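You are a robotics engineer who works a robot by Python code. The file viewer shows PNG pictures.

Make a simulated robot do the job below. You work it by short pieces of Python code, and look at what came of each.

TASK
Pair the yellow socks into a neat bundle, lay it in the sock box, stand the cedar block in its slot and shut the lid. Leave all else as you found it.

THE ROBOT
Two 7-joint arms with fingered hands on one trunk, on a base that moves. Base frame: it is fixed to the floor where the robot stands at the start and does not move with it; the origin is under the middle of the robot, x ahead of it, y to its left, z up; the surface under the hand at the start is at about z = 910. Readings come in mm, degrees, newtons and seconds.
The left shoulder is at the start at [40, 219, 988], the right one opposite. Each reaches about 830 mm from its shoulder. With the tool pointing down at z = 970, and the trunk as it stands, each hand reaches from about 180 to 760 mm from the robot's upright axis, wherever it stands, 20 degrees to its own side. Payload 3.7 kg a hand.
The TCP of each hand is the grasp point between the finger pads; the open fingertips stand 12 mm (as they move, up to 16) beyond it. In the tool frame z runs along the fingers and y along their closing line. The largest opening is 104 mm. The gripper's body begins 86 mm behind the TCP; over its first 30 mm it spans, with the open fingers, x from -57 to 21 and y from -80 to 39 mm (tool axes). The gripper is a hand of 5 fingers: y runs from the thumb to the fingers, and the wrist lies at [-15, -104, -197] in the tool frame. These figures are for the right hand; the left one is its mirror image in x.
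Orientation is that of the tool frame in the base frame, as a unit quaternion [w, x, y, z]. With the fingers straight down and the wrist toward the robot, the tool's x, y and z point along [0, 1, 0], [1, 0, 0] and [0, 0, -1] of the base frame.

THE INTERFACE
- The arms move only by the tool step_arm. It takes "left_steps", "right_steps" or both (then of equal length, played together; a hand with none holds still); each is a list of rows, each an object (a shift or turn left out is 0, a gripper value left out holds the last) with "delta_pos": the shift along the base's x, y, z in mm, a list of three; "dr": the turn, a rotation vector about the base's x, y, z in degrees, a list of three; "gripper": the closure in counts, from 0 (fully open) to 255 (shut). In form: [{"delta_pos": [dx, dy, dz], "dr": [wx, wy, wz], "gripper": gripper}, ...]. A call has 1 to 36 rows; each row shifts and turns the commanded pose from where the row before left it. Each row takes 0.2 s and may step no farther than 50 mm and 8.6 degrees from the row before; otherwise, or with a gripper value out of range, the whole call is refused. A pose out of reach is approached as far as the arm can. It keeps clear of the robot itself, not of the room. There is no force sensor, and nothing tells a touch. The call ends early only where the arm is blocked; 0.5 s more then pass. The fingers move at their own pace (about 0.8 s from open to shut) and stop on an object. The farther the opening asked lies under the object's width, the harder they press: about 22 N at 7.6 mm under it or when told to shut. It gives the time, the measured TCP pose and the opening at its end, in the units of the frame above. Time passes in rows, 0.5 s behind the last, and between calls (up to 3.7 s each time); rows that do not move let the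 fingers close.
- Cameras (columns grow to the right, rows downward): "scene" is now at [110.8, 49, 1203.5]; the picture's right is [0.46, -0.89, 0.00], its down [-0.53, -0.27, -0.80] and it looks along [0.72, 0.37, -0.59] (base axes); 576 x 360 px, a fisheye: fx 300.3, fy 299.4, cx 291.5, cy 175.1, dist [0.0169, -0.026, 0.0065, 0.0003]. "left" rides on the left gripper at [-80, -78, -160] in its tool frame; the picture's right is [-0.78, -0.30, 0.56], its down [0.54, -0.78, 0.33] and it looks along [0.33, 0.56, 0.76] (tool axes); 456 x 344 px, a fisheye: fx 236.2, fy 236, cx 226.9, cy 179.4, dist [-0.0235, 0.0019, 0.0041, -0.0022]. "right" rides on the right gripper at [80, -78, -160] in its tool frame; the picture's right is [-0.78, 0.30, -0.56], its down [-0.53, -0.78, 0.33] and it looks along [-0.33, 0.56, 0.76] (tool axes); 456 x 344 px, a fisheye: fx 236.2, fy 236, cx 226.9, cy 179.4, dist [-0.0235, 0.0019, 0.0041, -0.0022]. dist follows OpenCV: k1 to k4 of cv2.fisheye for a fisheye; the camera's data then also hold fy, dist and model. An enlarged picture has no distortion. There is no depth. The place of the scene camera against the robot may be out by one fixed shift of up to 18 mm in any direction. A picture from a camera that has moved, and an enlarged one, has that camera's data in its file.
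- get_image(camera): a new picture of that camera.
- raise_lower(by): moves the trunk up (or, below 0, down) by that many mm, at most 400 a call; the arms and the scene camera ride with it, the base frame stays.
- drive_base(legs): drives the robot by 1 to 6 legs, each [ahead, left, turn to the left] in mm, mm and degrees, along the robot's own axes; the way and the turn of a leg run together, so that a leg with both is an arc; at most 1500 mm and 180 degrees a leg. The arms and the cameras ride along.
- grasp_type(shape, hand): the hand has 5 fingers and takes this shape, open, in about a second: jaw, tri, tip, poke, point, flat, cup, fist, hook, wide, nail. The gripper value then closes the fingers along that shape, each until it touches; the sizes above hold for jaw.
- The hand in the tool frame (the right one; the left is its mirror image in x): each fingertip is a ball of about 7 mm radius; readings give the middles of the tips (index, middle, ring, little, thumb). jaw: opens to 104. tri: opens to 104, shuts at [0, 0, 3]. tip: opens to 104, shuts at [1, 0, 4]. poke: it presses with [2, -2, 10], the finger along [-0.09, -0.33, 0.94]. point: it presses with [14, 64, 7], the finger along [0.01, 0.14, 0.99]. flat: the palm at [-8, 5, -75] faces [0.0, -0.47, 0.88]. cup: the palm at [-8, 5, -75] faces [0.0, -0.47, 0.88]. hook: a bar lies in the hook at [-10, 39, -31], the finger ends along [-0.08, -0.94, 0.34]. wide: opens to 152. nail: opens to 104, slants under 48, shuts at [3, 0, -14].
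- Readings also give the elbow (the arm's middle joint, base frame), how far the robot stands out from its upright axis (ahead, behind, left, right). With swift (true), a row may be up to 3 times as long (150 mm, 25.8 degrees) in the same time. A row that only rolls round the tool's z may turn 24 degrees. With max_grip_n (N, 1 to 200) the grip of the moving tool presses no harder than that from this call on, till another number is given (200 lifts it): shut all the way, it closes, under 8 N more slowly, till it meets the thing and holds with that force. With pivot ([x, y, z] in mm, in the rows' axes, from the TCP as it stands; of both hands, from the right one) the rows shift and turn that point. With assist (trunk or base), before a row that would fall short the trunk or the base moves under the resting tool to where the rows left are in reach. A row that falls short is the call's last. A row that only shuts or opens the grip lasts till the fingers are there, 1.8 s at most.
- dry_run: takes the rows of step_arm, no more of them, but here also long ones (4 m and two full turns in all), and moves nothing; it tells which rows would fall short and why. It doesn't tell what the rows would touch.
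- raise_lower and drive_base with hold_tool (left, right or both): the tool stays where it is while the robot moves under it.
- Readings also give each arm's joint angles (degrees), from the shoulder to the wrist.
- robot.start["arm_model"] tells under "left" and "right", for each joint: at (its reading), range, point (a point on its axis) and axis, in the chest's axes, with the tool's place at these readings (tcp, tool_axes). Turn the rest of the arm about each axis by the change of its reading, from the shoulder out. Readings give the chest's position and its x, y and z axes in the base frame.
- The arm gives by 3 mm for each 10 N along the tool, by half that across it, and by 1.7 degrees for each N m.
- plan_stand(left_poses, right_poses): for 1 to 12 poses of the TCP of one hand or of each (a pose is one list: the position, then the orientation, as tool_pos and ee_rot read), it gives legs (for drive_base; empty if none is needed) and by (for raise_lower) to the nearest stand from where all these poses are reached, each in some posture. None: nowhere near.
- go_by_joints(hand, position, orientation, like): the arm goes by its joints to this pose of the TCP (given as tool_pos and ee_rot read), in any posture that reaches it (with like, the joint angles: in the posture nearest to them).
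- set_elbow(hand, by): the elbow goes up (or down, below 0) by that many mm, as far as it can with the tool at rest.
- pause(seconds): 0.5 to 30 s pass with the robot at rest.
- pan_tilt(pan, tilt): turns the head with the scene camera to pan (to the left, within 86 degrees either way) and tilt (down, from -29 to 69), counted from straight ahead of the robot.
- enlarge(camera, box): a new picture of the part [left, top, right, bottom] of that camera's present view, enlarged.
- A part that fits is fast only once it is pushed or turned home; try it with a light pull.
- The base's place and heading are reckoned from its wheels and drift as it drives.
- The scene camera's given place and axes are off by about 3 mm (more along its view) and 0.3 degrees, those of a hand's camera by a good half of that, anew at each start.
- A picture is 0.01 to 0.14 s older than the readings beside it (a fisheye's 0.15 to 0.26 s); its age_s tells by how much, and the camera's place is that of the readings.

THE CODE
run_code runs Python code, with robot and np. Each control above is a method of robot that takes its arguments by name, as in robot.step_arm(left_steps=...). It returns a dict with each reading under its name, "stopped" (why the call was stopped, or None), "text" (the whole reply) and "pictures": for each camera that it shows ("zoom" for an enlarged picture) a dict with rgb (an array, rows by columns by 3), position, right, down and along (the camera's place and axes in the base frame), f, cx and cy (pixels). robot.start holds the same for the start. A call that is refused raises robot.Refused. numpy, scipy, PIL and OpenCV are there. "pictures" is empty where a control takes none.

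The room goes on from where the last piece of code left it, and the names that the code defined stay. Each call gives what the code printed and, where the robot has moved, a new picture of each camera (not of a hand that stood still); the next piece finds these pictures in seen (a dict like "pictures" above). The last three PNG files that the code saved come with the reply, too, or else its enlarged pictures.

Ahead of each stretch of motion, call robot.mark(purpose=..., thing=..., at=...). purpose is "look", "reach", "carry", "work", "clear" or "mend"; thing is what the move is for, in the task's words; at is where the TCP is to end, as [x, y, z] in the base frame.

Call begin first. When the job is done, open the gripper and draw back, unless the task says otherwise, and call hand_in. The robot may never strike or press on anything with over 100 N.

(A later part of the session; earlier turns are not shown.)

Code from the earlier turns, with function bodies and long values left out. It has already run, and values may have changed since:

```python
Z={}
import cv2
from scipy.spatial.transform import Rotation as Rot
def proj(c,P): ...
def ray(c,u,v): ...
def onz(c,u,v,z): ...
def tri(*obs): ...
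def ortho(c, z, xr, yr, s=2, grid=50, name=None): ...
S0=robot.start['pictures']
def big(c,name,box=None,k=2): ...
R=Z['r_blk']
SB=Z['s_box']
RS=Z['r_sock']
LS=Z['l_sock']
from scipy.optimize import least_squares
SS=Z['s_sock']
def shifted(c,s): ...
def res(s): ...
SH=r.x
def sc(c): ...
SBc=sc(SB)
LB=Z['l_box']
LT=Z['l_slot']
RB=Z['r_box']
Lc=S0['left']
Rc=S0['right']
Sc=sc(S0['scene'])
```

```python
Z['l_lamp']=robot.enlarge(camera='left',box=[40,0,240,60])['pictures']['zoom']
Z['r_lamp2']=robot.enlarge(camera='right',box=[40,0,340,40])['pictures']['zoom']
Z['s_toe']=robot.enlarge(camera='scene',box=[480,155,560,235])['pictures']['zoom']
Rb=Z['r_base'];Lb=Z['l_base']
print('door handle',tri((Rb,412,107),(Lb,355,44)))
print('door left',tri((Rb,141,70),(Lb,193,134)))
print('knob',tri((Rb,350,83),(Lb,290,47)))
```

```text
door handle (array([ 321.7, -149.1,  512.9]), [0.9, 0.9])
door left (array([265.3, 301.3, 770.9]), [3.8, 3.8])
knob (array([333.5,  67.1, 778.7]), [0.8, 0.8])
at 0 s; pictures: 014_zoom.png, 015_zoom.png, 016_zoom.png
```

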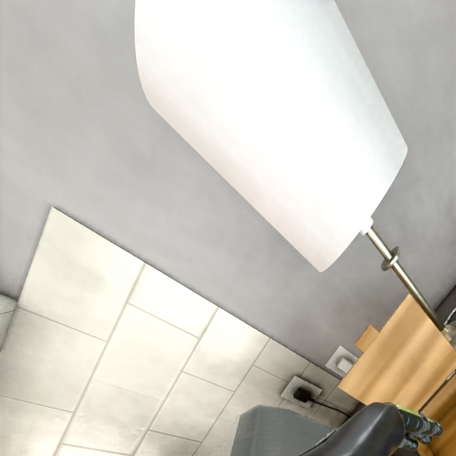

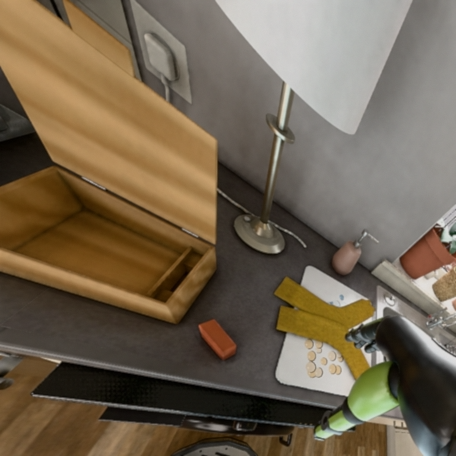

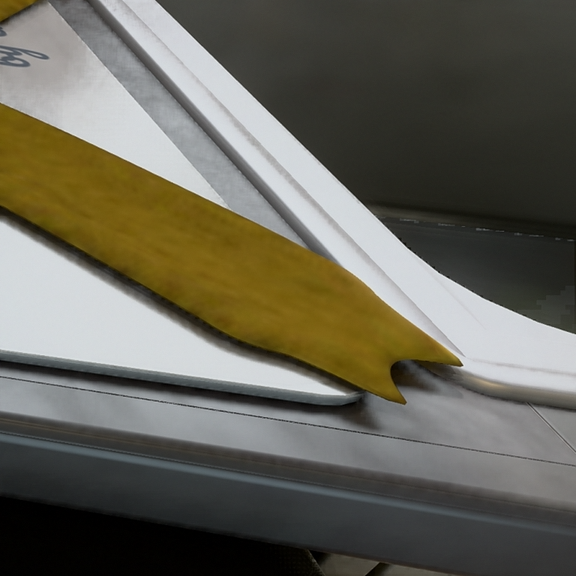

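```python
R0=Rot.from_matrix(np.array([[0,1,0],[1,0,0],[0,0,-1.]]).T)
def ori(yaw=0,pitch=0,roll=0):
    # pitch>0: fingers point forward; roll about the closing line
    return Rot.from_euler('z',yaw,degrees=True)*Rot.from_euler('y',-pitch,degrees=True)*Rot.from_euler('x',roll,degrees=True)*R0
def q(r):
    x,y,z,w=r.as_quat();return [float(w),float(x),float(y),float(z)]
def rq(qq): return Rot.from_quat([qq[1],qq[2],qq[3],qq[0]])
def pose(p,r): return [float(a) for a in p]+q(r)
for uv in [(321,272),(408,150)]:
    o,d=ray(Z['l_lamp'],*uv);t=(np.array([784,324])-o[:2])@d[:2]/(d[:2]@d[:2]);p=o+t*d;print(p.round(),np.hypot(p[0]-784,p[1]-324))
for pit in (0,15,25):
    print(pit,robot.plan_stand(left_poses=[pose([560,130,930],ori(10)),pose([705,190,935],ori(31,pit*.6))],right_poses=[pose([535,-140,930],ori(-20)),pose([840,-45,935],ori(31,pit))])['text'])
```

```text
[ 756.  433. 1218.] 112.72883433937098
[ 765.  214. 1217.] 112.17306796978544
0 legs: None
by: None
15 legs: [[150.0, -300.0, 0.0], [0.0, 0.0, 30.0]]
by: 100.0
25 legs: [[75.0, -150.0, 0.0], [0.0, 0.0, 15.0]]
by: 100.0
at 0 s; pictures: scene
```

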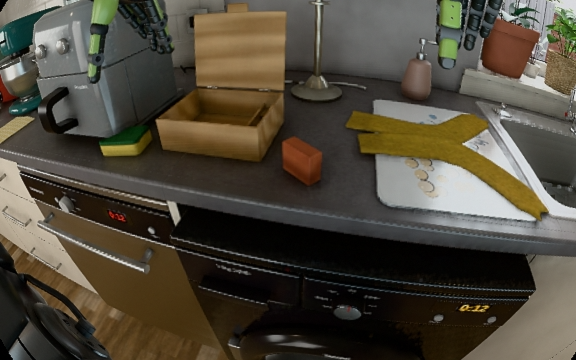

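```python
AM=robot.start['arm_model']
def fk(h,qd,pts=False):
    m=AM[h];Rm=np.eye(3);t=np.zeros(3);P=[]
    for i in range(7):
        a=np.array(m['axis'][i]);a=a/np.linalg.norm(a);p=np.array(m['point'][i])
        P.append(Rm@p+t)
        Ri=Rot.from_rotvec(a*np.radians(qd[i]-m['at'][i])).as_matrix()
        t=Rm@(p-Ri@p)+t;Rm=Rm@Ri
    T=Rm@np.array(m['tcp'])+t;A=Rm@np.array(m['tool_axes']).T
    return (T,A,P) if pts else (T,A)
def ik(h,p,r,base=(0,0,0),zc=988,q0=None):
    Rb_=Rot.from_euler('z',base[2],degrees=True)
    pc=Rb_.inv().apply(np.array(p,float)-[base[0],base[1],zc]);Rc_=(Rb_.inv()*r).as_matrix()
    lo,hi=np.array(AM[h]['range']).T
    q0=np.array(AM[h]['at'] if q0 is None else q0,float)
    def f(x):
        T,A=fk(h,x);return np.concatenate([T-pc,Rot.from_matrix(A@Rc_.T).as_rotvec()*300,(x-q0)*0.01])
    s=least_squares(f,np.clip(q0,lo+3,hi-3),bounds=(lo+2,hi-2),max_nfev=60)
    return s.x.round(0),round(float(np.linalg.norm(s.fun[:6])),1)
for h in ('left','right'):
    T,A,P=fk(h,AM[h]['at'],True)
    print(h,np.linalg.norm(P[3]-P[1]),np.linalg.norm(P[5]-P[3]),A.T@(P[5]-T))
for base in [(0,0,0),(40,10,13.5),(55,-60,13.5),(65,-100,13.5),(55,-60,20)]:
  for zc in (1060,):
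    print(base,zc)
    for h,p,r in [('left',[560,130,930],ori(5)),('right',[535,-140,930],ori(-20)),('left',[700,190,935],ori(31,0)),('left',[700,190,935],ori(31,15)),('right',[835,-40,935],ori(20,15)),('right',[835,-40,935],ori(20,25)),('left',[520,320,960],ori(-76)),('left',[520,320,960],ori(104)),('left',[620,425,1150],ori(13,30))]:
        print('  ',h,p,ik(h,p,r,base,zc))
```

```text
left 317.9230724562154 293.4601165405616 [  15.07794 -104.45096 -197.2835 ]
right 317.8050031072513 293.4136329484368 [ -15.05195 -104.43459 -197.1863 ]
(0, 0, 0) 1060
   left [560, 130, 930] (array([-64., 145.,  67., 100.,  73., -66.,  76.]), 8.0)
   right [535, -140, 930] (array([ 100.,   34.,  -91.,  103., -118.,   92.,  -93.]), 0.0)
   left [700, 190, 935] (array([-64., 145.,  61.,  82.,  75., -62.,  82.]), 84.9)
   left [700, 190, 935] (array([-64., 145.,  59.,  89.,  57., -63.,  95.]), 76.8)
   right [835, -40, 935] (array([  94.,   -1.,  -99.,   21.,  -90.,   34., -170.]), 55.6)
   right [835, -40, 935] (array([  92.,   -0., -100.,   22.,  -90.,   24., -170.]), 33.4)
   left [520, 320, 960] (array([-61., 126.,  61.,  70., 141., -76., -69.]), 0.0)
   left [520, 320, 960] (array([ -63.,  145.,   64.,   79.,   90., -113.,  138.]), 4.7)
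   left [620, 425, 1150] (array([-31., 125.,  42.,  84.,  75., -43.,  48.]), 0.0)
(40, 10, 13.5) 1060
   left [560, 130, 930] (array([-64., 145.,  71., 111.,  71., -57.,  75.]), 80.4)
   right [535, -140, 930] (array([ 103.,   58.,  -91.,  125., -116.,  100.,  -84.]), 0.0)
   left [700, 190, 935] (array([-64., 145.,  67.,  96.,  71., -57.,  85.]), 156.9)
   left [700, 190, 935] (array([-64., 145.,  65., 101.,  53., -58.,  96.]), 149.7)
   right [835, -40, 935] (array([  91.,   27.,  -83.,   47., -109.,   46., -161.]), 0.0)
   right [835, -40, 935] (array([  90.,   34.,  -88.,   60., -122.,   35., -144.]), 0.0)
   left [520, 320, 960] (array([-64., 142.,  61.,  68., 149., -73., -72.]), 0.0)
   left [520, 320, 960] (array([ -64.,  145.,   73.,   94.,   88., -109.,  141.]), 72.3)
   left [620, 425, 1150] (array([-40., 139.,  50.,  83.,  79., -38.,  52.]), 0.0)
(55, -60, 13.5) 1060
   left [560, 130, 930] (array([-64., 145.,  70., 107.,  74., -60.,  70.]), 27.0)
   right [535, -140, 930] (array([ 102.,   44.,  -90.,  123., -113.,  105.,  -73.]), 0.0)
   left [700, 190, 935] (array([-64., 145.,  65.,  90.,  73., -57.,  79.]), 112.9)
   left [700, 190, 935] (array([-64., 145.,  62.,  97.,  54., -58.,  92.]), 102.4)
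   right [835, -40, 935] (array([  92.,   20.,  -87.,   47., -114.,   47., -151.]), 0.0)
   right [835, -40, 935] (array([  91.,   26.,  -90.,   60., -129.,   39., -133.]), 0.0)
   left [520, 320, 960] (array([-64., 138.,  59.,  62., 149., -80., -80.]), 0.0)
   left [520, 320, 960] (array([ -64.,  145.,   69.,   87.,   85., -110.,  133.]), 30.6)
   left [620, 425, 1150] (array([-39., 133.,  46.,  78.,  90., -34.,  35.]), 0.0)
(65, -100, 13.5) 1060
   left [560, 130, 930] (array([-62., 145.,  66., 104.,  76., -59.,  67.]), 0.0)
   right [535, -140, 930] (array([ 102.,   36.,  -90.,  120., -112.,  107.,  -68.]), 0.0)
   left [700, 190, 935] (array([-64., 145.,  63.,  87.,  75., -57.,  75.]), 88.9)
   left [700, 190, 935] (array([-64., 145.,  61.,  94.,  55., -57.,  90.]), 76.1)
   right [835, -40, 935] (array([  93.,   15.,  -88.,   45., -115.,   47., -147.]), 0.0)
   right [835, -40, 935] (array([  92.,   21.,  -91.,   59., -132.,   41., -129.]), 0.0)
   left [520, 320, 960] (array([-64., 136.,  56.,  56., 151., -84., -85.]), 0.0)
   left [520, 320, 960] (array([ -64.,  145.,   67.,   82.,   84., -109.,  128.]), 8.6)
   left [620, 425, 1150] (array([-39., 131.,  46.,  73.,  97., -33.,  24.]), 0.0)
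(55, -60, 20) 1060
   left [560, 130, 930] (array([-64., 145.,  70., 108.,  74., -53.,  67.]), 67.7)
   right [535, -140, 930] (array([ 103.,   53.,  -91.,  128., -112.,  108.,  -71.]), 0.0)
   left [700, 190, 935] (array([-64., 145.,  66.,  95.,  71., -53.,  79.]), 158.3)
   left [700, 190, 935] (array([-64., 145.,  64., 100.,  53., -52.,  91.]), 146.9)
   right [835, -40, 935] (array([  93.,   33.,  -88.,   59., -118.,   49., -144.]), 0.0)
   right [835, -40, 935] (array([  91.,   38.,  -90.,   70., -134.,   42., -128.]), 0.0)
   left [520, 320, 960] (array([-64., 145.,  57.,  61., 154., -77., -82.]), 19.5)
   left [520, 320, 960] (array([ -64.,  145.,   72.,   91.,   84., -105.,  132.]), 73.6)
   left [620, 425, 1150] (array([-45., 143.,  50.,  70.,  97., -31.,  31.]), 0.0)
at 0 s; pictures: none, as the robot has not moved
```

```python
QL=[100,34,-91,103,62,-92,87]
for base in [(48,-25,13.5),(48,-25,10),(55,-60,10)]:
  for zc in (1000,1080):
    print(base,zc)
    for h,p,r in [('left',[560,130,930],ori(5)),('right',[535,-140,930],ori(-20)),('left',[700,190,935],ori(15,0)),('left',[700,190,935],ori(25,15)),('right',[835,-40,935],ori(20,15)),('right',[850,-80,930],ori(20,15)),('left',[520,320,960],ori(-76)),('left',[520,320,960],ori(104)),('right',[520,320,960],ori(104)),('left',[620,425,1150],ori(13,30))]:
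        print('  ',h,p,ik(h,p,r,base,zc,QL if h=='left' else None))
def rows(p0,r0,p1,r1,n=None,g=None,step=45,ang=8):
    p0=np.array(p0,float);p1=np.array(p1,float);rv=(r1*r0.inv()).as_rotvec(degrees=True)
    if n is None: n=max(1,int(np.ceil(max(np.linalg.norm(p1-p0)/step,np.linalg.norm(rv)/ang))))
    out=[{'delta_pos':((p1-p0)/n).tolist(),'dr':(rv/n).tolist()} for _ in range(n)]
    if g is not None:
        for o in out:o['gripper']=int(g)
    return out
st=robot.start
print(robot.dry_run(left_steps=rows(st['left_tool_pos'],rq(st['left_ee_rot']),[540,130,1000],ori(0))+rows([540,130,1000],ori(0),[660,150,950],ori(10,10)))['text'])
```

```text
(48, -25, 13.5) 1000
   left [560, 130, 930] (array([103.,  24., -84.,  95.,  70., -83.,  63.]), 0.0)
   right [535, -140, 930] (array([ 109.,   50.,  -86.,  120., -107.,  107.,  -83.]), 0.0)
   left [700, 190, 935] (array([102.,   8., -85.,  47.,  69., -75.,  43.]), 0.0)
   left [700, 190, 935] (array([103.,  13., -93.,  67.,  53., -74.,  71.]), 0.0)
   right [835, -40, 935] (array([  97.,   22.,  -82.,   44., -109.,   52., -160.]), 0.0)
   right [850, -80, 930] (array([  96.,   24.,  -80.,   39., -106.,   51., -169.]), 0.0)
   left [520, 320, 960] (array([  93.,   38.,  -60.,   60.,  110., -101.,  -58.]), 0.0)
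   left [520, 320, 960] (array([ 122.,   20., -116.,   71.,   95., -113.,  129.]), 0.0)
   right [520, 320, 960] (array([ 106.,   -3.,  -87.,   76.,  -90.,   53., -170.]), 138.3)
   left [620, 425, 1150] (array([114.,  45., -76.,  71.,  67., -64.,  28.]), 0.0)
(48, -25, 13.5) 1080
   left [560, 130, 930] (array([ 97.,  26., -90.,  99.,  62., -77.,  69.]), 0.0)
   right [535, -140, 930] (array([ 100.,   51.,  -92.,  125., -117.,  101.,  -77.]), 0.0)
   left [700, 190, 935] (array([ 95.,  11., -89.,  54.,  65., -69.,  49.]), 0.0)
   left [700, 190, 935] (array([ 96.,  14., -97.,  70.,  47., -70.,  78.]), 0.0)
   right [835, -40, 935] (array([  90.,   24.,  -86.,   48., -113.,   44., -154.]), 0.0)
   right [850, -80, 930] (array([  89.,   26.,  -83.,   44., -109.,   43., -163.]), 0.0)
   left [520, 320, 960] (array([ 87.,  43., -68.,  67., 113., -91., -62.]), 0.0)
   left [520, 320, 960] (array([ 110.,   24., -108.,   78.,   85., -113.,  136.]), 0.0)
   right [520, 320, 960] (array([ 105.,   -3., -100.,   78.,  -90.,   41., -170.]), 126.9)
   left [620, 425, 1150] (array([109.,  52., -83.,  83.,  62., -56.,  38.]), 0.0)
(48, -25, 10) 1000
   left [560, 130, 930] (array([104.,  29., -84.,  99.,  70., -84.,  65.]), 0.0)
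   right [535, -140, 930] (array([ 108.,   45.,  -86.,  117., -108.,  106.,  -84.]), 0.0)
   left [700, 190, 935] (array([102.,  14., -86.,  54.,  69., -76.,  46.]), 0.0)
   left [700, 190, 935] (array([103.,  18., -93.,  71.,  53., -76.,  73.]), 0.0)
   right [835, -40, 935] (array([  97.,   14.,  -81.,   34., -106.,   51., -166.]), 0.0)
   right [850, -80, 930] (array([ 101.,   17.,  -96.,   34.,  -90.,   45., -170.]), 5.4)
   left [520, 320, 960] (array([  92.,   44.,  -61.,   65.,  112., -101.,  -56.]), 0.0)
   left [520, 320, 960] (array([ 125.,   25., -119.,   76.,   96., -113.,  131.]), 0.0)
   right [520, 320, 960] (array([ 106.,   -6.,  -88.,   75.,  -90.,   51., -170.]), 145.9)
   left [620, 425, 1150] (array([116.,  50., -78.,  75.,  67., -65.,  29.]), 0.0)
(48, -25, 10) 1080
   left [560, 130, 930] (array([ 97.,  30., -90., 103.,  62., -78.,  71.]), 0.0)
   right [535, -140, 930] (array([ 100.,   46.,  -92.,  122., -118.,  100.,  -78.]), 0.0)
   left [700, 190, 935] (array([ 95.,  17., -89.,  60.,  65., -70.,  52.]), 0.0)
   left [700, 190, 935] (array([ 96.,  19., -97.,  75.,  46., -72.,  80.]), 0.0)
   right [835, -40, 935] (array([  90.,   16.,  -85.,   40., -110.,   43., -160.]), 0.0)
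   right [850, -80, 930] (array([  89.,   18.,  -81.,   35., -106.,   42., -170.]), 0.0)
   left [520, 320, 960] (array([ 92.,  50., -78.,  71., 120., -86., -62.]), 0.1)
   left [520, 320, 960] (array([ 112.,   30., -110.,   82.,   86., -113.,  138.]), 0.0)
   right [520, 320, 960] (array([ 105.,   -7., -100.,   76.,  -90.,   39., -170.]), 134.2)
   left [620, 425, 1150] (array([107.,  57., -79.,  87.,  60., -59.,  37.]), 0.0)
(55, -60, 10) 1000
   left [560, 130, 930] (array([103.,  35., -84., 101.,  71., -83.,  62.]), 0.0)
   right [535, -140, 930] (array([ 108.,   39.,  -86.,  116., -107.,  107.,  -79.]), 0.0)
   left [700, 190, 935] (array([102.,  19., -85.,  57.,  69., -76.,  44.]), 0.0)
   left [700, 190, 935] (array([103.,  23., -93.,  75.,  53., -75.,  71.]), 0.0)
   right [835, -40, 935] (array([  97.,    9.,  -82.,   33., -107.,   51., -163.]), 0.0)
   right [850, -80, 930] (array([  98.,   12.,  -86.,   29.,  -99.,   48., -170.]), 0.0)
   left [520, 320, 960] (array([  91.,   45.,  -56.,   61.,  109., -105.,  -60.]), 0.0)
   left [520, 320, 960] (array([ 125.,   30., -118.,   77.,   92., -113.,  128.]), 0.0)
   right [520, 320, 960] (array([ 106.,  -11.,  -88.,   70.,  -90.,   49., -170.]), 149.8)
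   left [620, 425, 1150] (array([115.,  53., -77.,  72.,  69., -64.,  23.]), 0.0)
(55, -60, 10) 1080
   left [560, 130, 930] (array([ 97.,  36., -90., 105.,  63., -77.,  68.]), 0.0)
   right [535, -140, 930] (array([ 100.,   40.,  -92.,  120., -117.,  102.,  -74.]), 0.0)
   left [700, 190, 935] (array([ 95.,  22., -89.,  63.,  65., -69.,  50.]), 0.0)
   left [700, 190, 935] (array([ 96.,  24., -97.,  78.,  46., -71.,  78.]), 0.0)
   right [835, -40, 935] (array([  91.,   12.,  -86.,   39., -112.,   44., -156.]), 0.0)
   right [850, -80, 930] (array([  89.,   15.,  -83.,   35., -108.,   42., -164.]), 0.0)
   left [520, 320, 960] (array([ 95.,  52., -83.,  67., 123., -88., -68.]), 0.0)
   left [520, 320, 960] (array([ 111.,   35., -109.,   83.,   83., -113.,  135.]), 0.0)
   right [520, 320, 960] (array([ 104.,  -12., -100.,   71.,  -90.,   39., -170.]), 138.3)
   left [620, 425, 1150] (array([109.,  60., -81.,  84.,  65., -56.,  32.]), 0.0)
left hand would fall short: row 9, 10, 11 (row 9: joint 2 at its end (1 is at the shoulder); short by 11.0 mm and 1.0 degrees; another posture of the arm reaches the last pose; with assist the robot looks for a place from which the rows are in reach)
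left fingertips at the last pose, as now bent (base frame): [[717.0, 154.0, 958.0], [715.0, 171.0, 957.0], [713.0, 187.0, 962.0], [704.0, 201.0, 980.0], [602.0, 140.0, 939.0]]
at 0 s; pictures: scene
```

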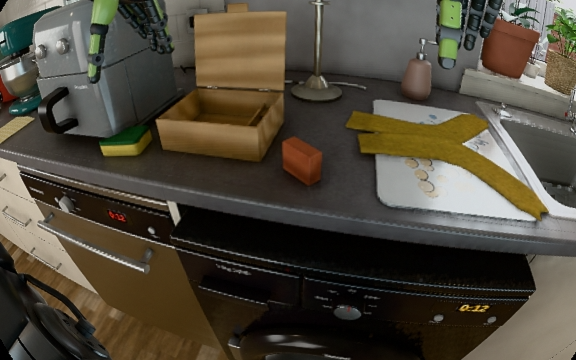

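```python
def show(s):
    for k in ('stopped','time_s','left_tool_pos','left_ee_rot','left_grip_width','left_joint angles','right_tool_pos','right_ee_rot','right_grip_width','right_joint angles','robot x, y, heading','chest position'):
        print(k,s.get(k))
robot.mark(purpose='reach',thing='yellow socks',at=[451,113,1234])
st=robot.raise_lower(by=90)
st=robot.drive_base(legs=[[43,-31,13.6]])
print(st['stopped'])
st=robot.pan_tilt(pan=-3,tilt=42)
show(st)
```

```text
None
stopped None
time_s 4.7
left_tool_pos [268.8, 424.9, 1206.3]
left_ee_rot [0.0, 0.616, 0.788, -0.001]
left_grip_width 103.7
left_joint angles [8.6, 111.4, 42.9, 102.5, 111.2, -97.7, 26.6]
right_tool_pos [448.5, 115.4, 1234.7]
right_ee_rot [0.0, 0.616, 0.788, -0.001]
right_grip_width 103.7
right_joint angles [129.7, 5.3, -71.5, 74.0, -92.6, 108.8, -111.3]
robot x, y, heading [48.0, -27.1, 14.0]
chest position [45.8, -24.4, 1078.0]
at 5 s; pictures: scene, right, left
```

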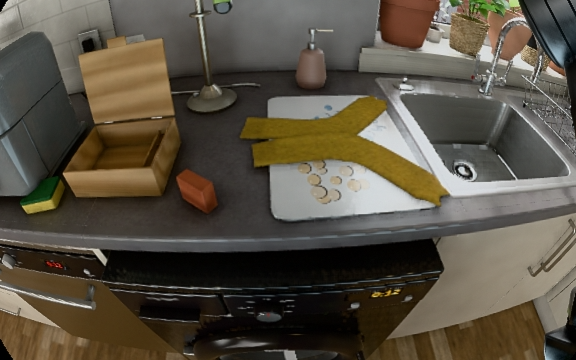

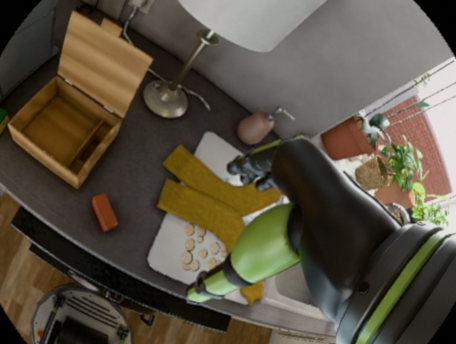

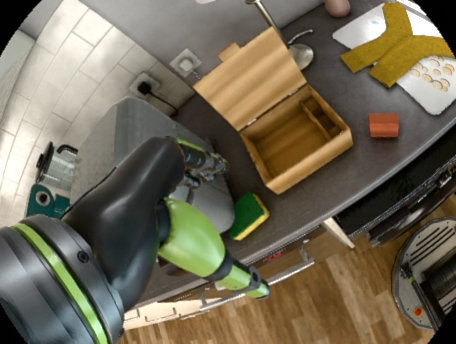

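```python
def zoom(cam,box): return robot.enlarge(camera=cam,box=[int(b) for b in box])['pictures']['zoom']
def zat(cam,P,w):
    c=robot.get_image(camera=cam)['pictures'][cam];u,v=proj(c,P);H,W=c['rgb'].shape[:2]
    return zoom(cam,[max(0,u-w),max(0,v-w),min(W,u+w),min(H,v+w)])
Z['l2']=zoom('left',[285,75,405,195]);Z['r2']=zoom('right',[15,90,160,235]);Z['s2']=zoom('scene',[100,100,280,230])
big(Z['l2'],'a.png',None,2);big(Z['r2'],'b.png',None,2);big(Z['s2'],'c.png',None,1.6)
```

```text
at 5 s; pictures: a.png, b.png, c.png
```

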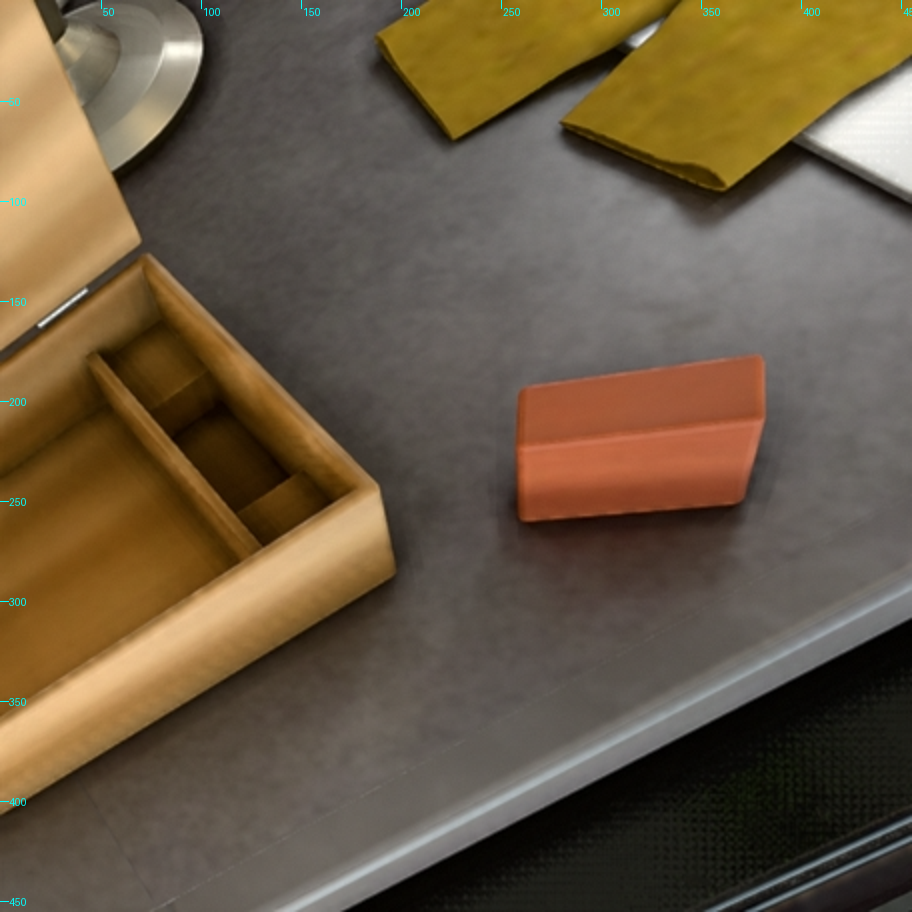

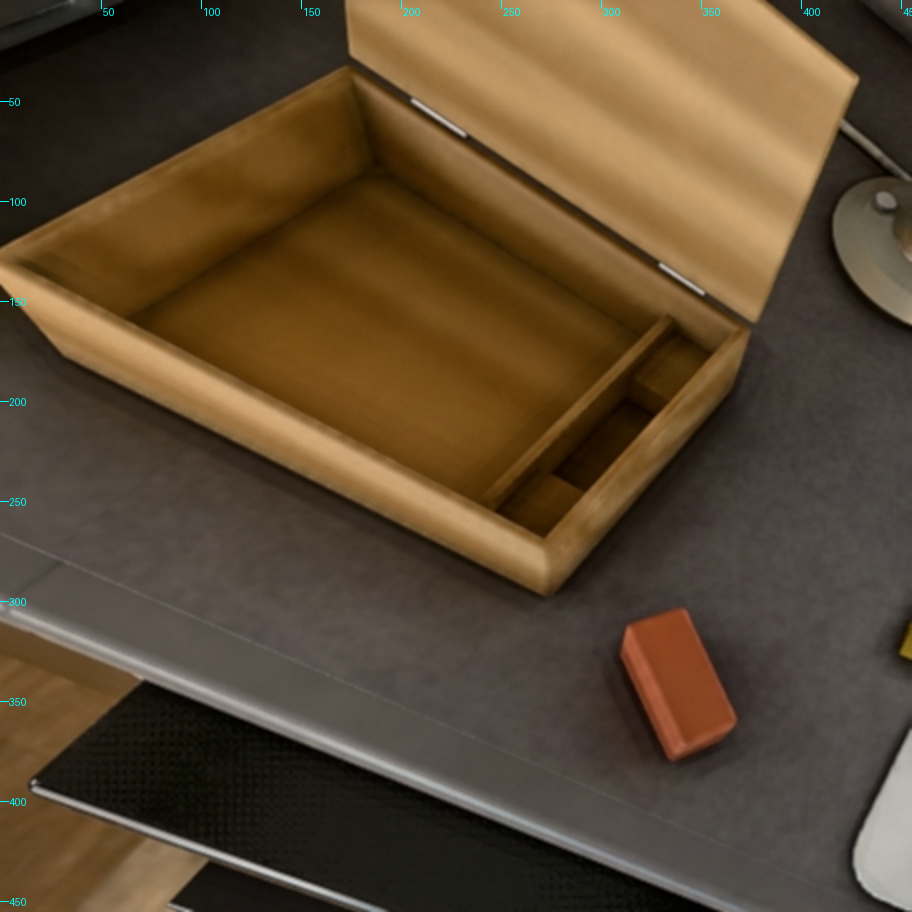

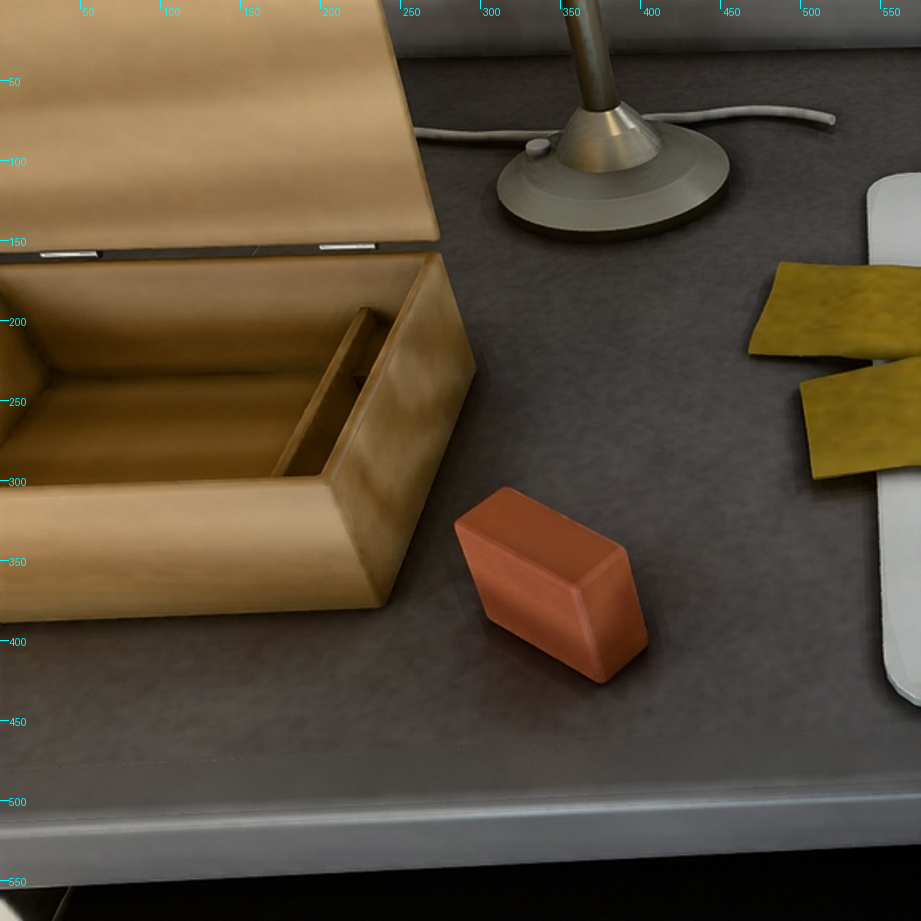

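```python
l2,r2,s2=Z['l2'],Z['r2'],Z['s2']
pts={'blk_nl_far':((258,222),(312,314),(284,327)),'blk_fl':((259.5,194),(342,303),(316,303)),'blk_fr':((382,177),(368,359),(391,342)),'blk_nr':((382,209),(336,374),(361,366)),
'blk_nr_bot':((371,252),(336,380),(376,427)),'FRbot':((198,286),(274,298),(240,378)),'BRtop':((73,126),(375,163),(274,158)),'hinge':((43,144.5),(351,146),(234,153)),'div':((45,177),(334.5,158),(228,191)),'lidR':((70,121),(377,161),(274,149))}
cor=[]
for k,(a,b,c) in pts.items():
    p,e=tri((l2,*a),(r2,*b));print(k,p,e);cor.append((s2,p,c))
print('stop back div',tri((l2,75,205),(r2,315,187)),'stop front div',tri((l2,118,256),(r2,271,236)))
print('floor back div corner',tri((l2,86,220),(r2,315,199)))
cor+= [(s2,onz(l2,227,69,914),(468,220)),(s2,onz(l2,281,61,915),(500,239)),(s2,onz(l2,362,95,916),(508,298)),(s2,onz(l2,188,19,914),(487,163))]
print([c[1].round(1) for c in cor[-4:]])
r=least_squares(res,np.zeros(3));print(r.x,res(r.x).round(1));SH=r.x
Z['s_sock2']=zoom('scene',[230,85,460,225]);Z['l_sock2']=zoom('left',[330,0,455,110])
ortho(sc(Z['s_sock2']),921,(470,910),(-250,240),2,name='a.png')
ortho(Z['l_sock2'],921,(470,910),(-250,240),2,name='b.png')
```

```text
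blk_nl_far [449.6 243.9 968.4] [3.1, 3.1]
blk_fl [474.9 235.  961.9] [1.9, 1.9]
blk_fr [450.9 179.  964.3] [0.9, 0.9]
blk_nr [423.8 189.8 973.2] [2.7, 2.7]
blk_nr_bot [429.1 186.9 912.5] [1.9, 1.9]
FRbot [449.4 286.  914.3] [2.0, 2.0]
BRtop [602.6 325.5 975.6] [0.6, 0.6]
hinge [594.7 351.4 980.3] [1.3, 1.3]
div [586.1 360.5 952.1] [1.5, 1.5]
lidR [604.8 325.7 979.3] [1.5, 1.5]
stop back div (array([549.1, 346.3, 945. ]), [1.0, 1.0]) stop front div (array([484.2, 328.9, 942.5]), [2.8, 2.8])
floor back div corner (array([548.8, 343.8, 920.6]), [0.1, 0.1])
[array([637.9, 201. , 914. ]), array([617.6, 169.2, 915. ]), array([551.6, 143.3, 916. ]), array([715.3, 205.4, 914. ])]
[ -3.93014311   0.86433565 -12.59937022] [ -4.1  -5.2   1.8   0.7   0.1  -1.2 -12.2  -5.4   3.7   2.1   0.3   0.5
   1.8  -0.4   0.4   0.7   0.6   2.    1.6   2.4   1.3   0.6   1.4   0.6
   2.2   1.3   6.2   5. ]
at 5 s; pictures: a.png, b.png
```

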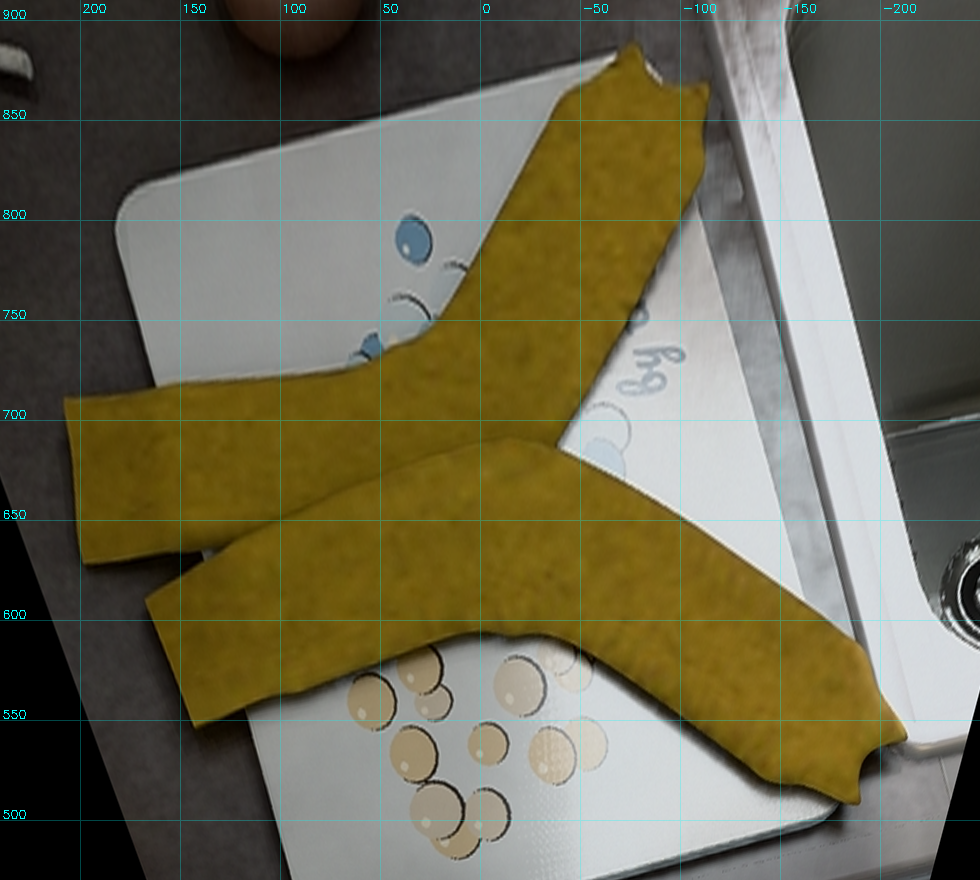

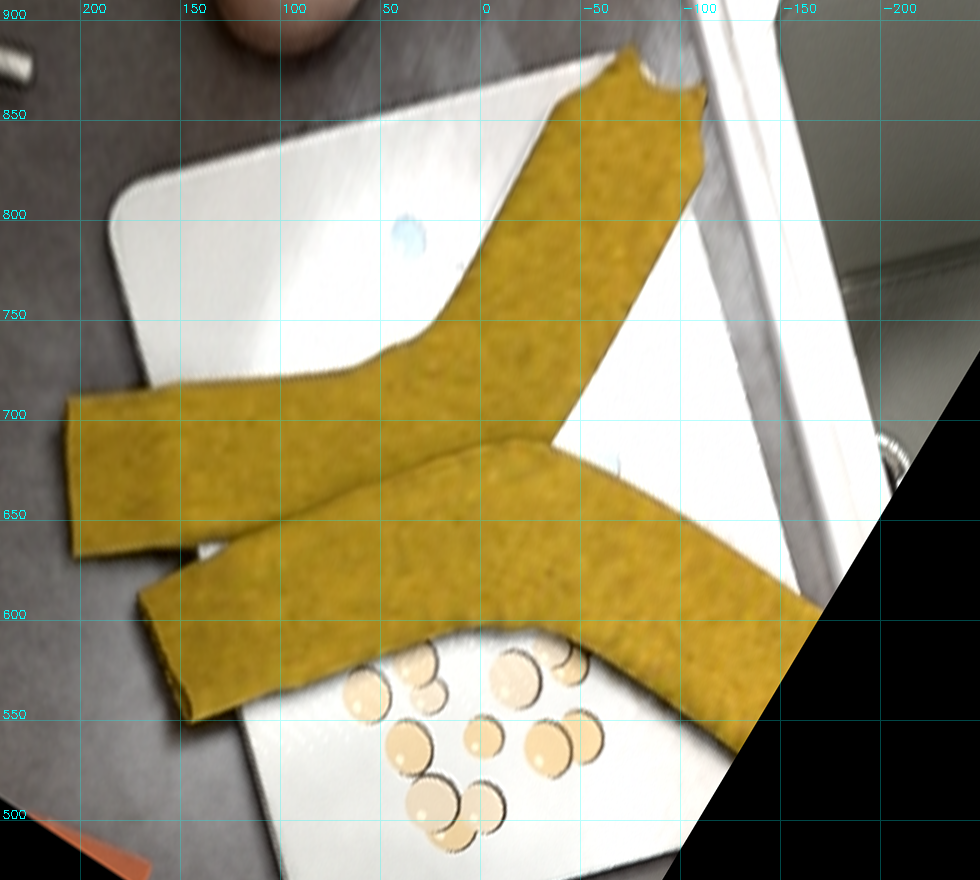

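```python
def base_of(s):
    c=s['chest position'];return (c[0],c[1],s['robot x, y, heading'][2]),c[2]
B,ZC=base_of(st)
def toW(p): return Rot.from_euler('z',B[2],degrees=True).apply(p)+[B[0],B[1],ZC]
qa=np.array(st['left_joint angles']);qb,e=ik('left',[558,135,1010],ori(-2),B,ZC,[97,26,-90,99,62,-77,69]);print(qb,e)
for t in np.linspace(0,1,9):
    T,A,P=fk('left',qa+(qb-qa)*t,True);print(round(t,2),toW(T).round(),'elbow',toW(P[3]).round(),'wrist',toW(P[5]).round(),'z',A[:,2].round(2))
def cur(h): return np.array(st[h+'_tool_pos']),rq(st[h+'_ee_rot'])
print(robot.dry_run(right_steps=rows(*cur('right'),[540,-135,990],ori(-12),g=150))['text'])
```

```text
[103.  26. -84.  95.  73. -79.  55.] 0.0
0.0 [ 269.  422. 1209.] elbow [ -43.  476. 1209.] wrist [ 164.  411. 1406.] z [ 0.  0. -1.]
0.12 [ 276.  469. 1164.] elbow [ -50.  495. 1150.] wrist [ 160.  482. 1355.] z [ 0.02 -0.2  -0.98]
0.25 [ 306.  485. 1111.] elbow [ -31.  507. 1094.] wrist [ 183.  525. 1294.] z [ 0.02 -0.37 -0.93]
0.38 [ 356.  467. 1063.] elbow [  11.  512. 1050.] wrist [ 234.  533. 1239.] z [-0.02 -0.49 -0.87]
0.5 [ 416.  418. 1031.] elbow [  69.  507. 1027.] wrist [ 302.  503. 1204.] z [-0.08 -0.53 -0.84]
0.62 [ 471.  346. 1016.] elbow [ 134.  492. 1027.] wrist [ 370.  439. 1192.] z [-0.14 -0.5  -0.85]
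0.75 [ 513.  264. 1011.] elbow [ 196.  466. 1050.] wrist [ 422.  349. 1196.] z [-0.17 -0.4  -0.9 ]
0.88 [ 539.  189. 1009.] elbow [ 247.  430. 1092.] wrist [ 449.  248. 1205.] z [-0.13 -0.22 -0.97]
1.0 [ 556.  135. 1007.] elbow [ 280.  383. 1148.] wrist [ 454.  153. 1205.] z [-0.01  0.01 -1.  ]
every row is in reach
right fingertips at the last pose, as now bent (base frame): [[597.0, -143.0, 987.0], [595.0, -160.0, 986.0], [591.0, -177.0, 990.0], [586.0, -191.0, 1009.0], [482.0, -125.0, 988.0]]
at 5 s; pictures: scene
```

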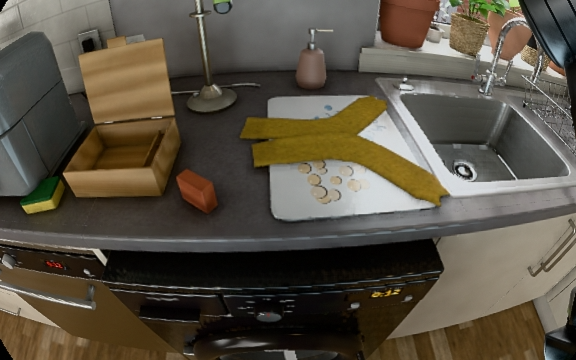

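```python
robot.mark(purpose='reach',thing='near yellow sock (toe and cuff edge)',at=[541,-139,985])
st=robot.step_arm(right_steps=rows(*cur('right'),[541,-139,985],ori(-10),g=155))
robot.mark(purpose='reach',thing='near yellow sock (cuff edge)',at=[558,135,1055])
st=robot.go_by_joints(hand='left',position=[558,135,1055],orientation=q(ori(-3)),like=[100,28,-88,98,66,-82,62])
show(st);print(st['right_fingertips'],st['left_elbow'])
```

```text
stopped None
time_s 12.4
left_tool_pos [557.5, 135.6, 1053.7]
left_ee_rot [-0.001, 0.725, 0.689, 0.0]
left_grip_width 103.7
left_joint angles [106.2, 24.6, -79.5, 90.7, 76.6, -83.2, 50.3]
right_tool_pos [541.4, -143.0, 987.1]
right_ee_rot [-0.002, 0.765, 0.644, 0.0]
right_grip_width 39.3
right_joint angles [117.5, 54.6, -99.8, 122.9, -107.0, 92.5, -90.2]
robot x, y, heading [48.0, -27.1, 14.0]
chest position [47.7, -25.8, 1077.6]
[[5.9, 27.3, 3.2], [-10.7, 27.2, 4.1], [-26.6, 28.1, -0.6], [-43.3, 30.0, -11.6], [0.1, -28.0, 2.8]] [279.9, 377.3, 1165.6]
at 12 s; pictures: scene, right, left
```

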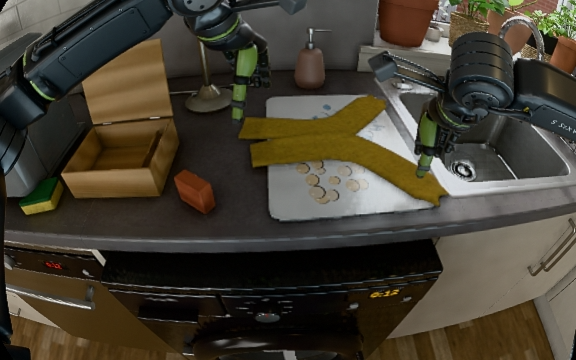

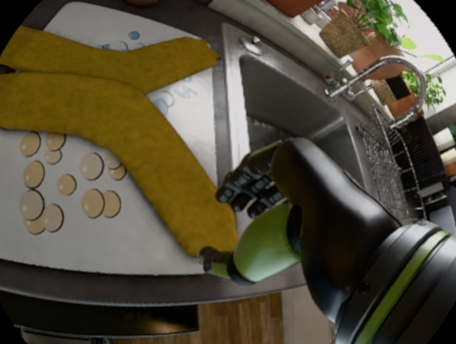

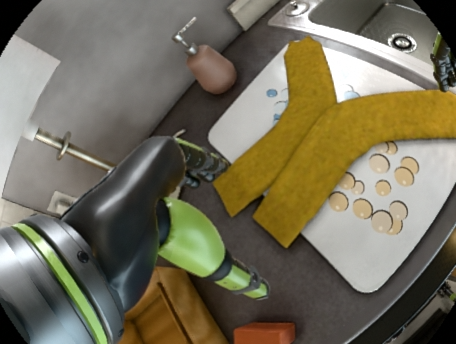

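```python
Z['r3']=zoom('right',[10,90,240,290]);Z['l3']=zoom('left',[235,110,430,280])
def match(c1,c2,z0,xr,yr):
    out=[]
    for z in np.arange(z0-8,z0+8.1,1):
        a=cv2.cvtColor(ortho(c1,z,xr,yr,2,0),cv2.COLOR_RGB2GRAY).astype(np.float32);b=cv2.cvtColor(ortho(c2,z,xr,yr,2,0),cv2.COLOR_RGB2GRAY).astype(np.float32)
        r_=cv2.matchTemplate(a,b[20:-20,20:-20],cv2.TM_CCOEFF_NORMED);_,m,_,l=cv2.minMaxLoc(r_)
        out.append((z,round(m,2),(l[0]-20)/2,(l[1]-20)/2))
    return out
print(match(Z['r3'],Z['l3'],919,(480,575),(-70,50)))
ortho(Z['r3'],921,(460,640),(-230,0),4,grid=20,name='a.png')
ortho(Z['l3'],916,(500,680),(0,220),4,grid=20,name='b.png')
```

```text
[(np.float64(911.0), 0.97, -1.5, 2.0), (np.float64(912.0), 0.98, -1.0, 2.0), (np.float64(913.0), 0.98, -0.5, 2.0), (np.float64(914.0), 0.97, 0.0, 2.0), (np.float64(915.0), 0.96, 0.5, 2.0), (np.float64(916.0), 0.95, 0.5, 2.0), (np.float64(917.0), 0.95, 1.0, 2.0), (np.float64(918.0), 0.95, 1.5, 2.0), (np.float64(919.0), 0.94, 2.0, 2.0), (np.float64(920.0), 0.93, 2.5, 2.5), (np.float64(921.0), 0.92, 3.0, 2.5), (np.float64(922.0), 0.92, 3.0, 2.5), (np.float64(923.0), 0.92, 3.5, 2.5), (np.float64(924.0), 0.91, 4.0, 2.5), (np.float64(925.0), 0.9, 4.5, 2.5), (np.float64(926.0), 0.88, 5.0, 2.5), (np.float64(927.0), 0.87, 5.0, 2.5)]
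at 12 s; pictures: a.png, b.png
```

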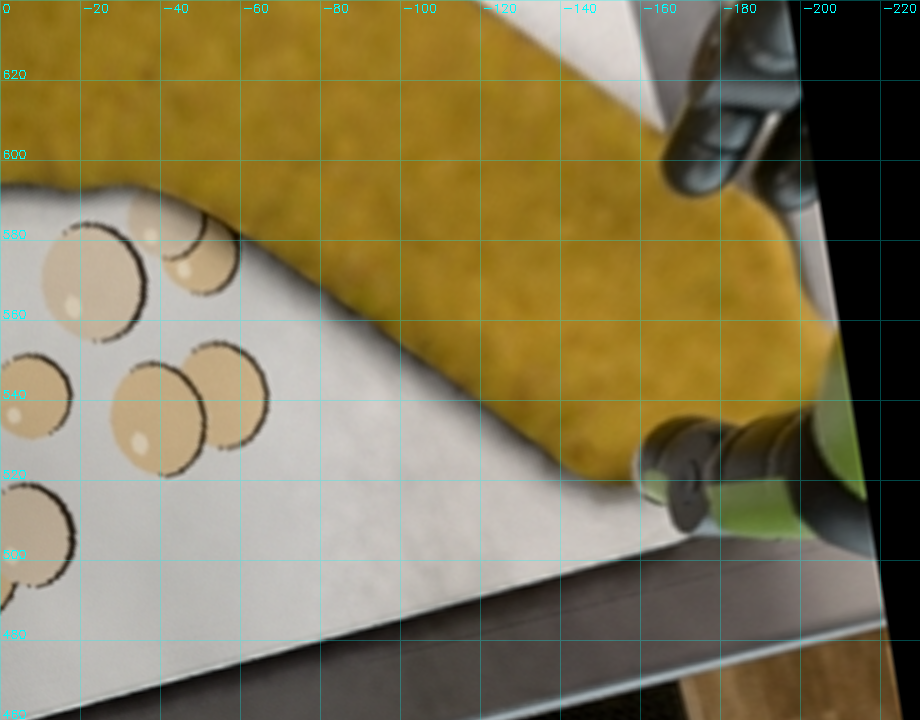

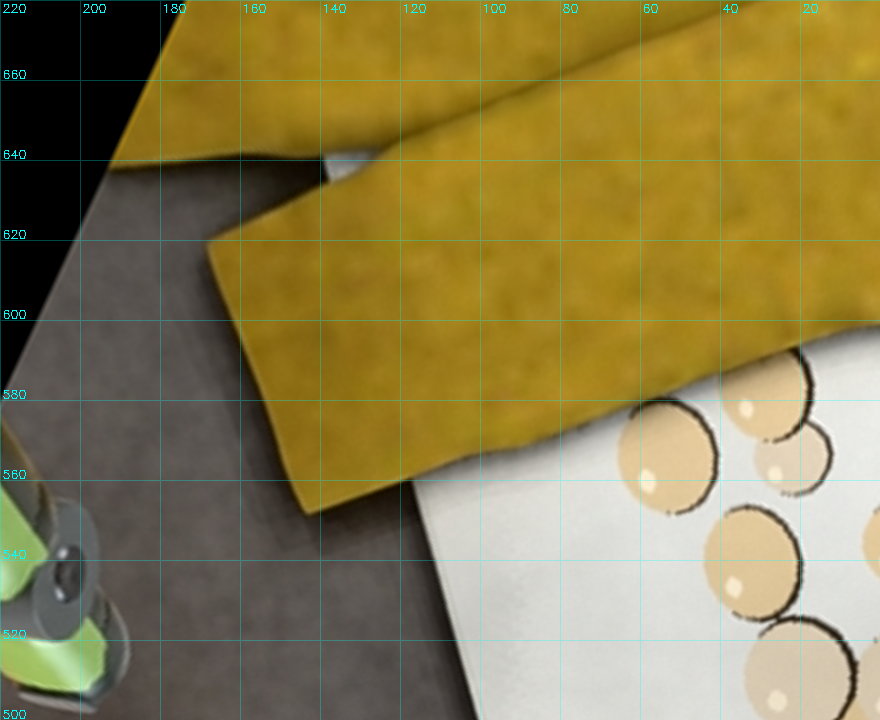

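```python
def path(h,wps,n=None):
    # wps: list of (pos,rot,grip,nrows)
    p,r=cur(h);out=[]
    for (p1,r1,g,k) in wps:
        out+=rows(p,r,p1,r1,k,g);p,r=np.array(p1,float),r1
    return out
def go(left=None,right=None,**kw):
    global st
    a={}
    if left is not None:a['left_steps']=path('left',left)
    if right is not None:a['right_steps']=path('right',right)
    st=robot.step_arm(**a,**kw)
    print('stopped',st['stopped'],'t',st['time_s'])
    for h in ('left','right'):
        if h+'_steps' in a:
            e=(rq(st[h+'_ee_rot'])*R0.inv()).as_euler('ZYX',degrees=True).round(1)
            print(h,st[h+'_tool_pos'],'yaw,-pitch,roll',e,'w',st[h+'_grip_width'],st[h+'_joint angles'])
    for ln in st['text'].split('\n'):
        if 'short' in ln or 'block' in ln: print(ln)
    return st
robot.mark(purpose='reach',thing='near yellow sock (cuff and toe edge)',at=[586,102,928])
go(left=[([586,102,955],ori(-2,2),155,4),([586,102,936],ori(-2,2),155,1),([586,102,928],ori(-2,2),155,1)],
   right=[([546,-139,955],ori(-10,2),155,4),([546,-139,936],ori(-10,2),155,1),([546,-139,928],ori(-10,2),155,1)])
print(st['left_fingertips'],st['right_fingertips'])
zl=zat('left',st['left_tool_pos'],55);zr=zat('right',st['right_tool_pos'],55)
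```

```text
stopped None t 14.1
left [585.6, 102.2, 927.5] yaw,-pitch,roll [-1.9 -2.1 -0.3] w 40.1 [94.3, 20.6, -87.3, 92.7, 60.9, -72.7, 60.5]
right [546.3, -140.2, 928.2] yaw,-pitch,roll [-10.4  -2.    0.1] w 39.2 [110.4, 54.3, -104.0, 126.0, -117.8, 89.1, -83.9]
[[-5.7, 25.8, 3.4], [11.1, 26.5, 3.4], [26.7, 28.5, 0.0], [41.2, 30.0, -11.9], [0.6, -27.1, 3.1]] [[5.9, 27.3, 3.2], [-10.7, 27.2, 4.1], [-26.6, 28.1, -0.6], [-43.3, 30.0, -11.6], [0.1, -28.0, 2.8]]
at 14 s; pictures: scene, right, left, 041_zoom.png, 043_zoom.png
```

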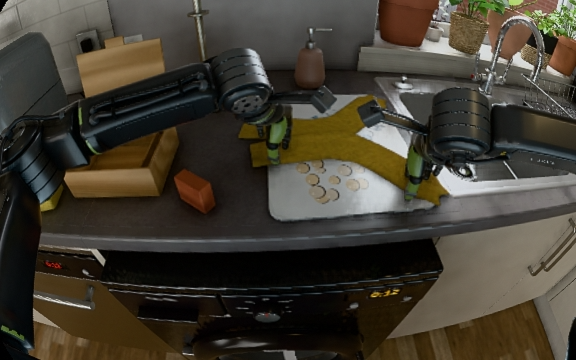

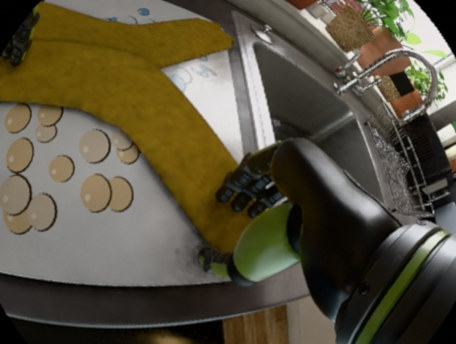

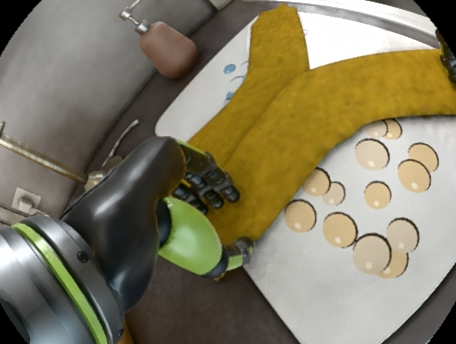

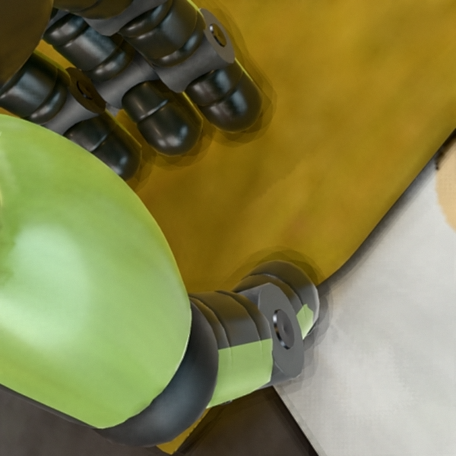

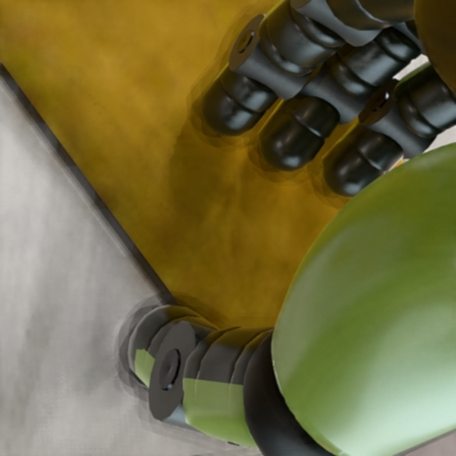

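```python
robot.mark(purpose='reach',thing='near yellow sock (pinch)',at=[586,102,925])
st=robot.step_arm(left_steps=[{'delta_pos':[0,0,-3]},{'gripper':255}],right_steps=[{'delta_pos':[0,0,-3.5]},{'gripper':255}])
show(st);print(st['left_fingertips'],st['right_fingertips'])
zl=zat('left',st['left_tool_pos'],70);zr=zat('right',st['right_tool_pos'],70)
```

```text
stopped None
time_s 15.2
left_tool_pos [584.9, 101.4, 928.3]
left_ee_rot [0.015, 0.719, 0.695, 0.012]
left_grip_width 20.9
left_joint angles [94.0, 20.6, -87.3, 92.5, 60.7, -72.5, 60.5]
right_tool_pos [545.8, -137.8, 928.6]
right_ee_rot [0.012, 0.768, 0.64, 0.012]
right_grip_width 21.0
right_joint angles [111.1, 54.0, -105.2, 125.7, -117.6, 88.0, -83.6]
robot x, y, heading [48.0, -27.1, 14.0]
chest position [45.6, -25.9, 1077.4]
[[-5.7, 13.6, 4.6], [11.0, 15.0, 4.1], [27.1, 16.5, -0.7], [42.0, 17.0, -12.1], [0.3, -23.1, 2.6]] [[6.0, 14.5, 5.2], [-11.3, 16.7, 3.7], [-27.0, 15.7, -0.4], [-42.4, 19.5, -11.8], [-1.3, -25.4, 4.2]]
at 15 s; pictures: scene, right, left, 047_zoom.png, 049_zoom.png
```

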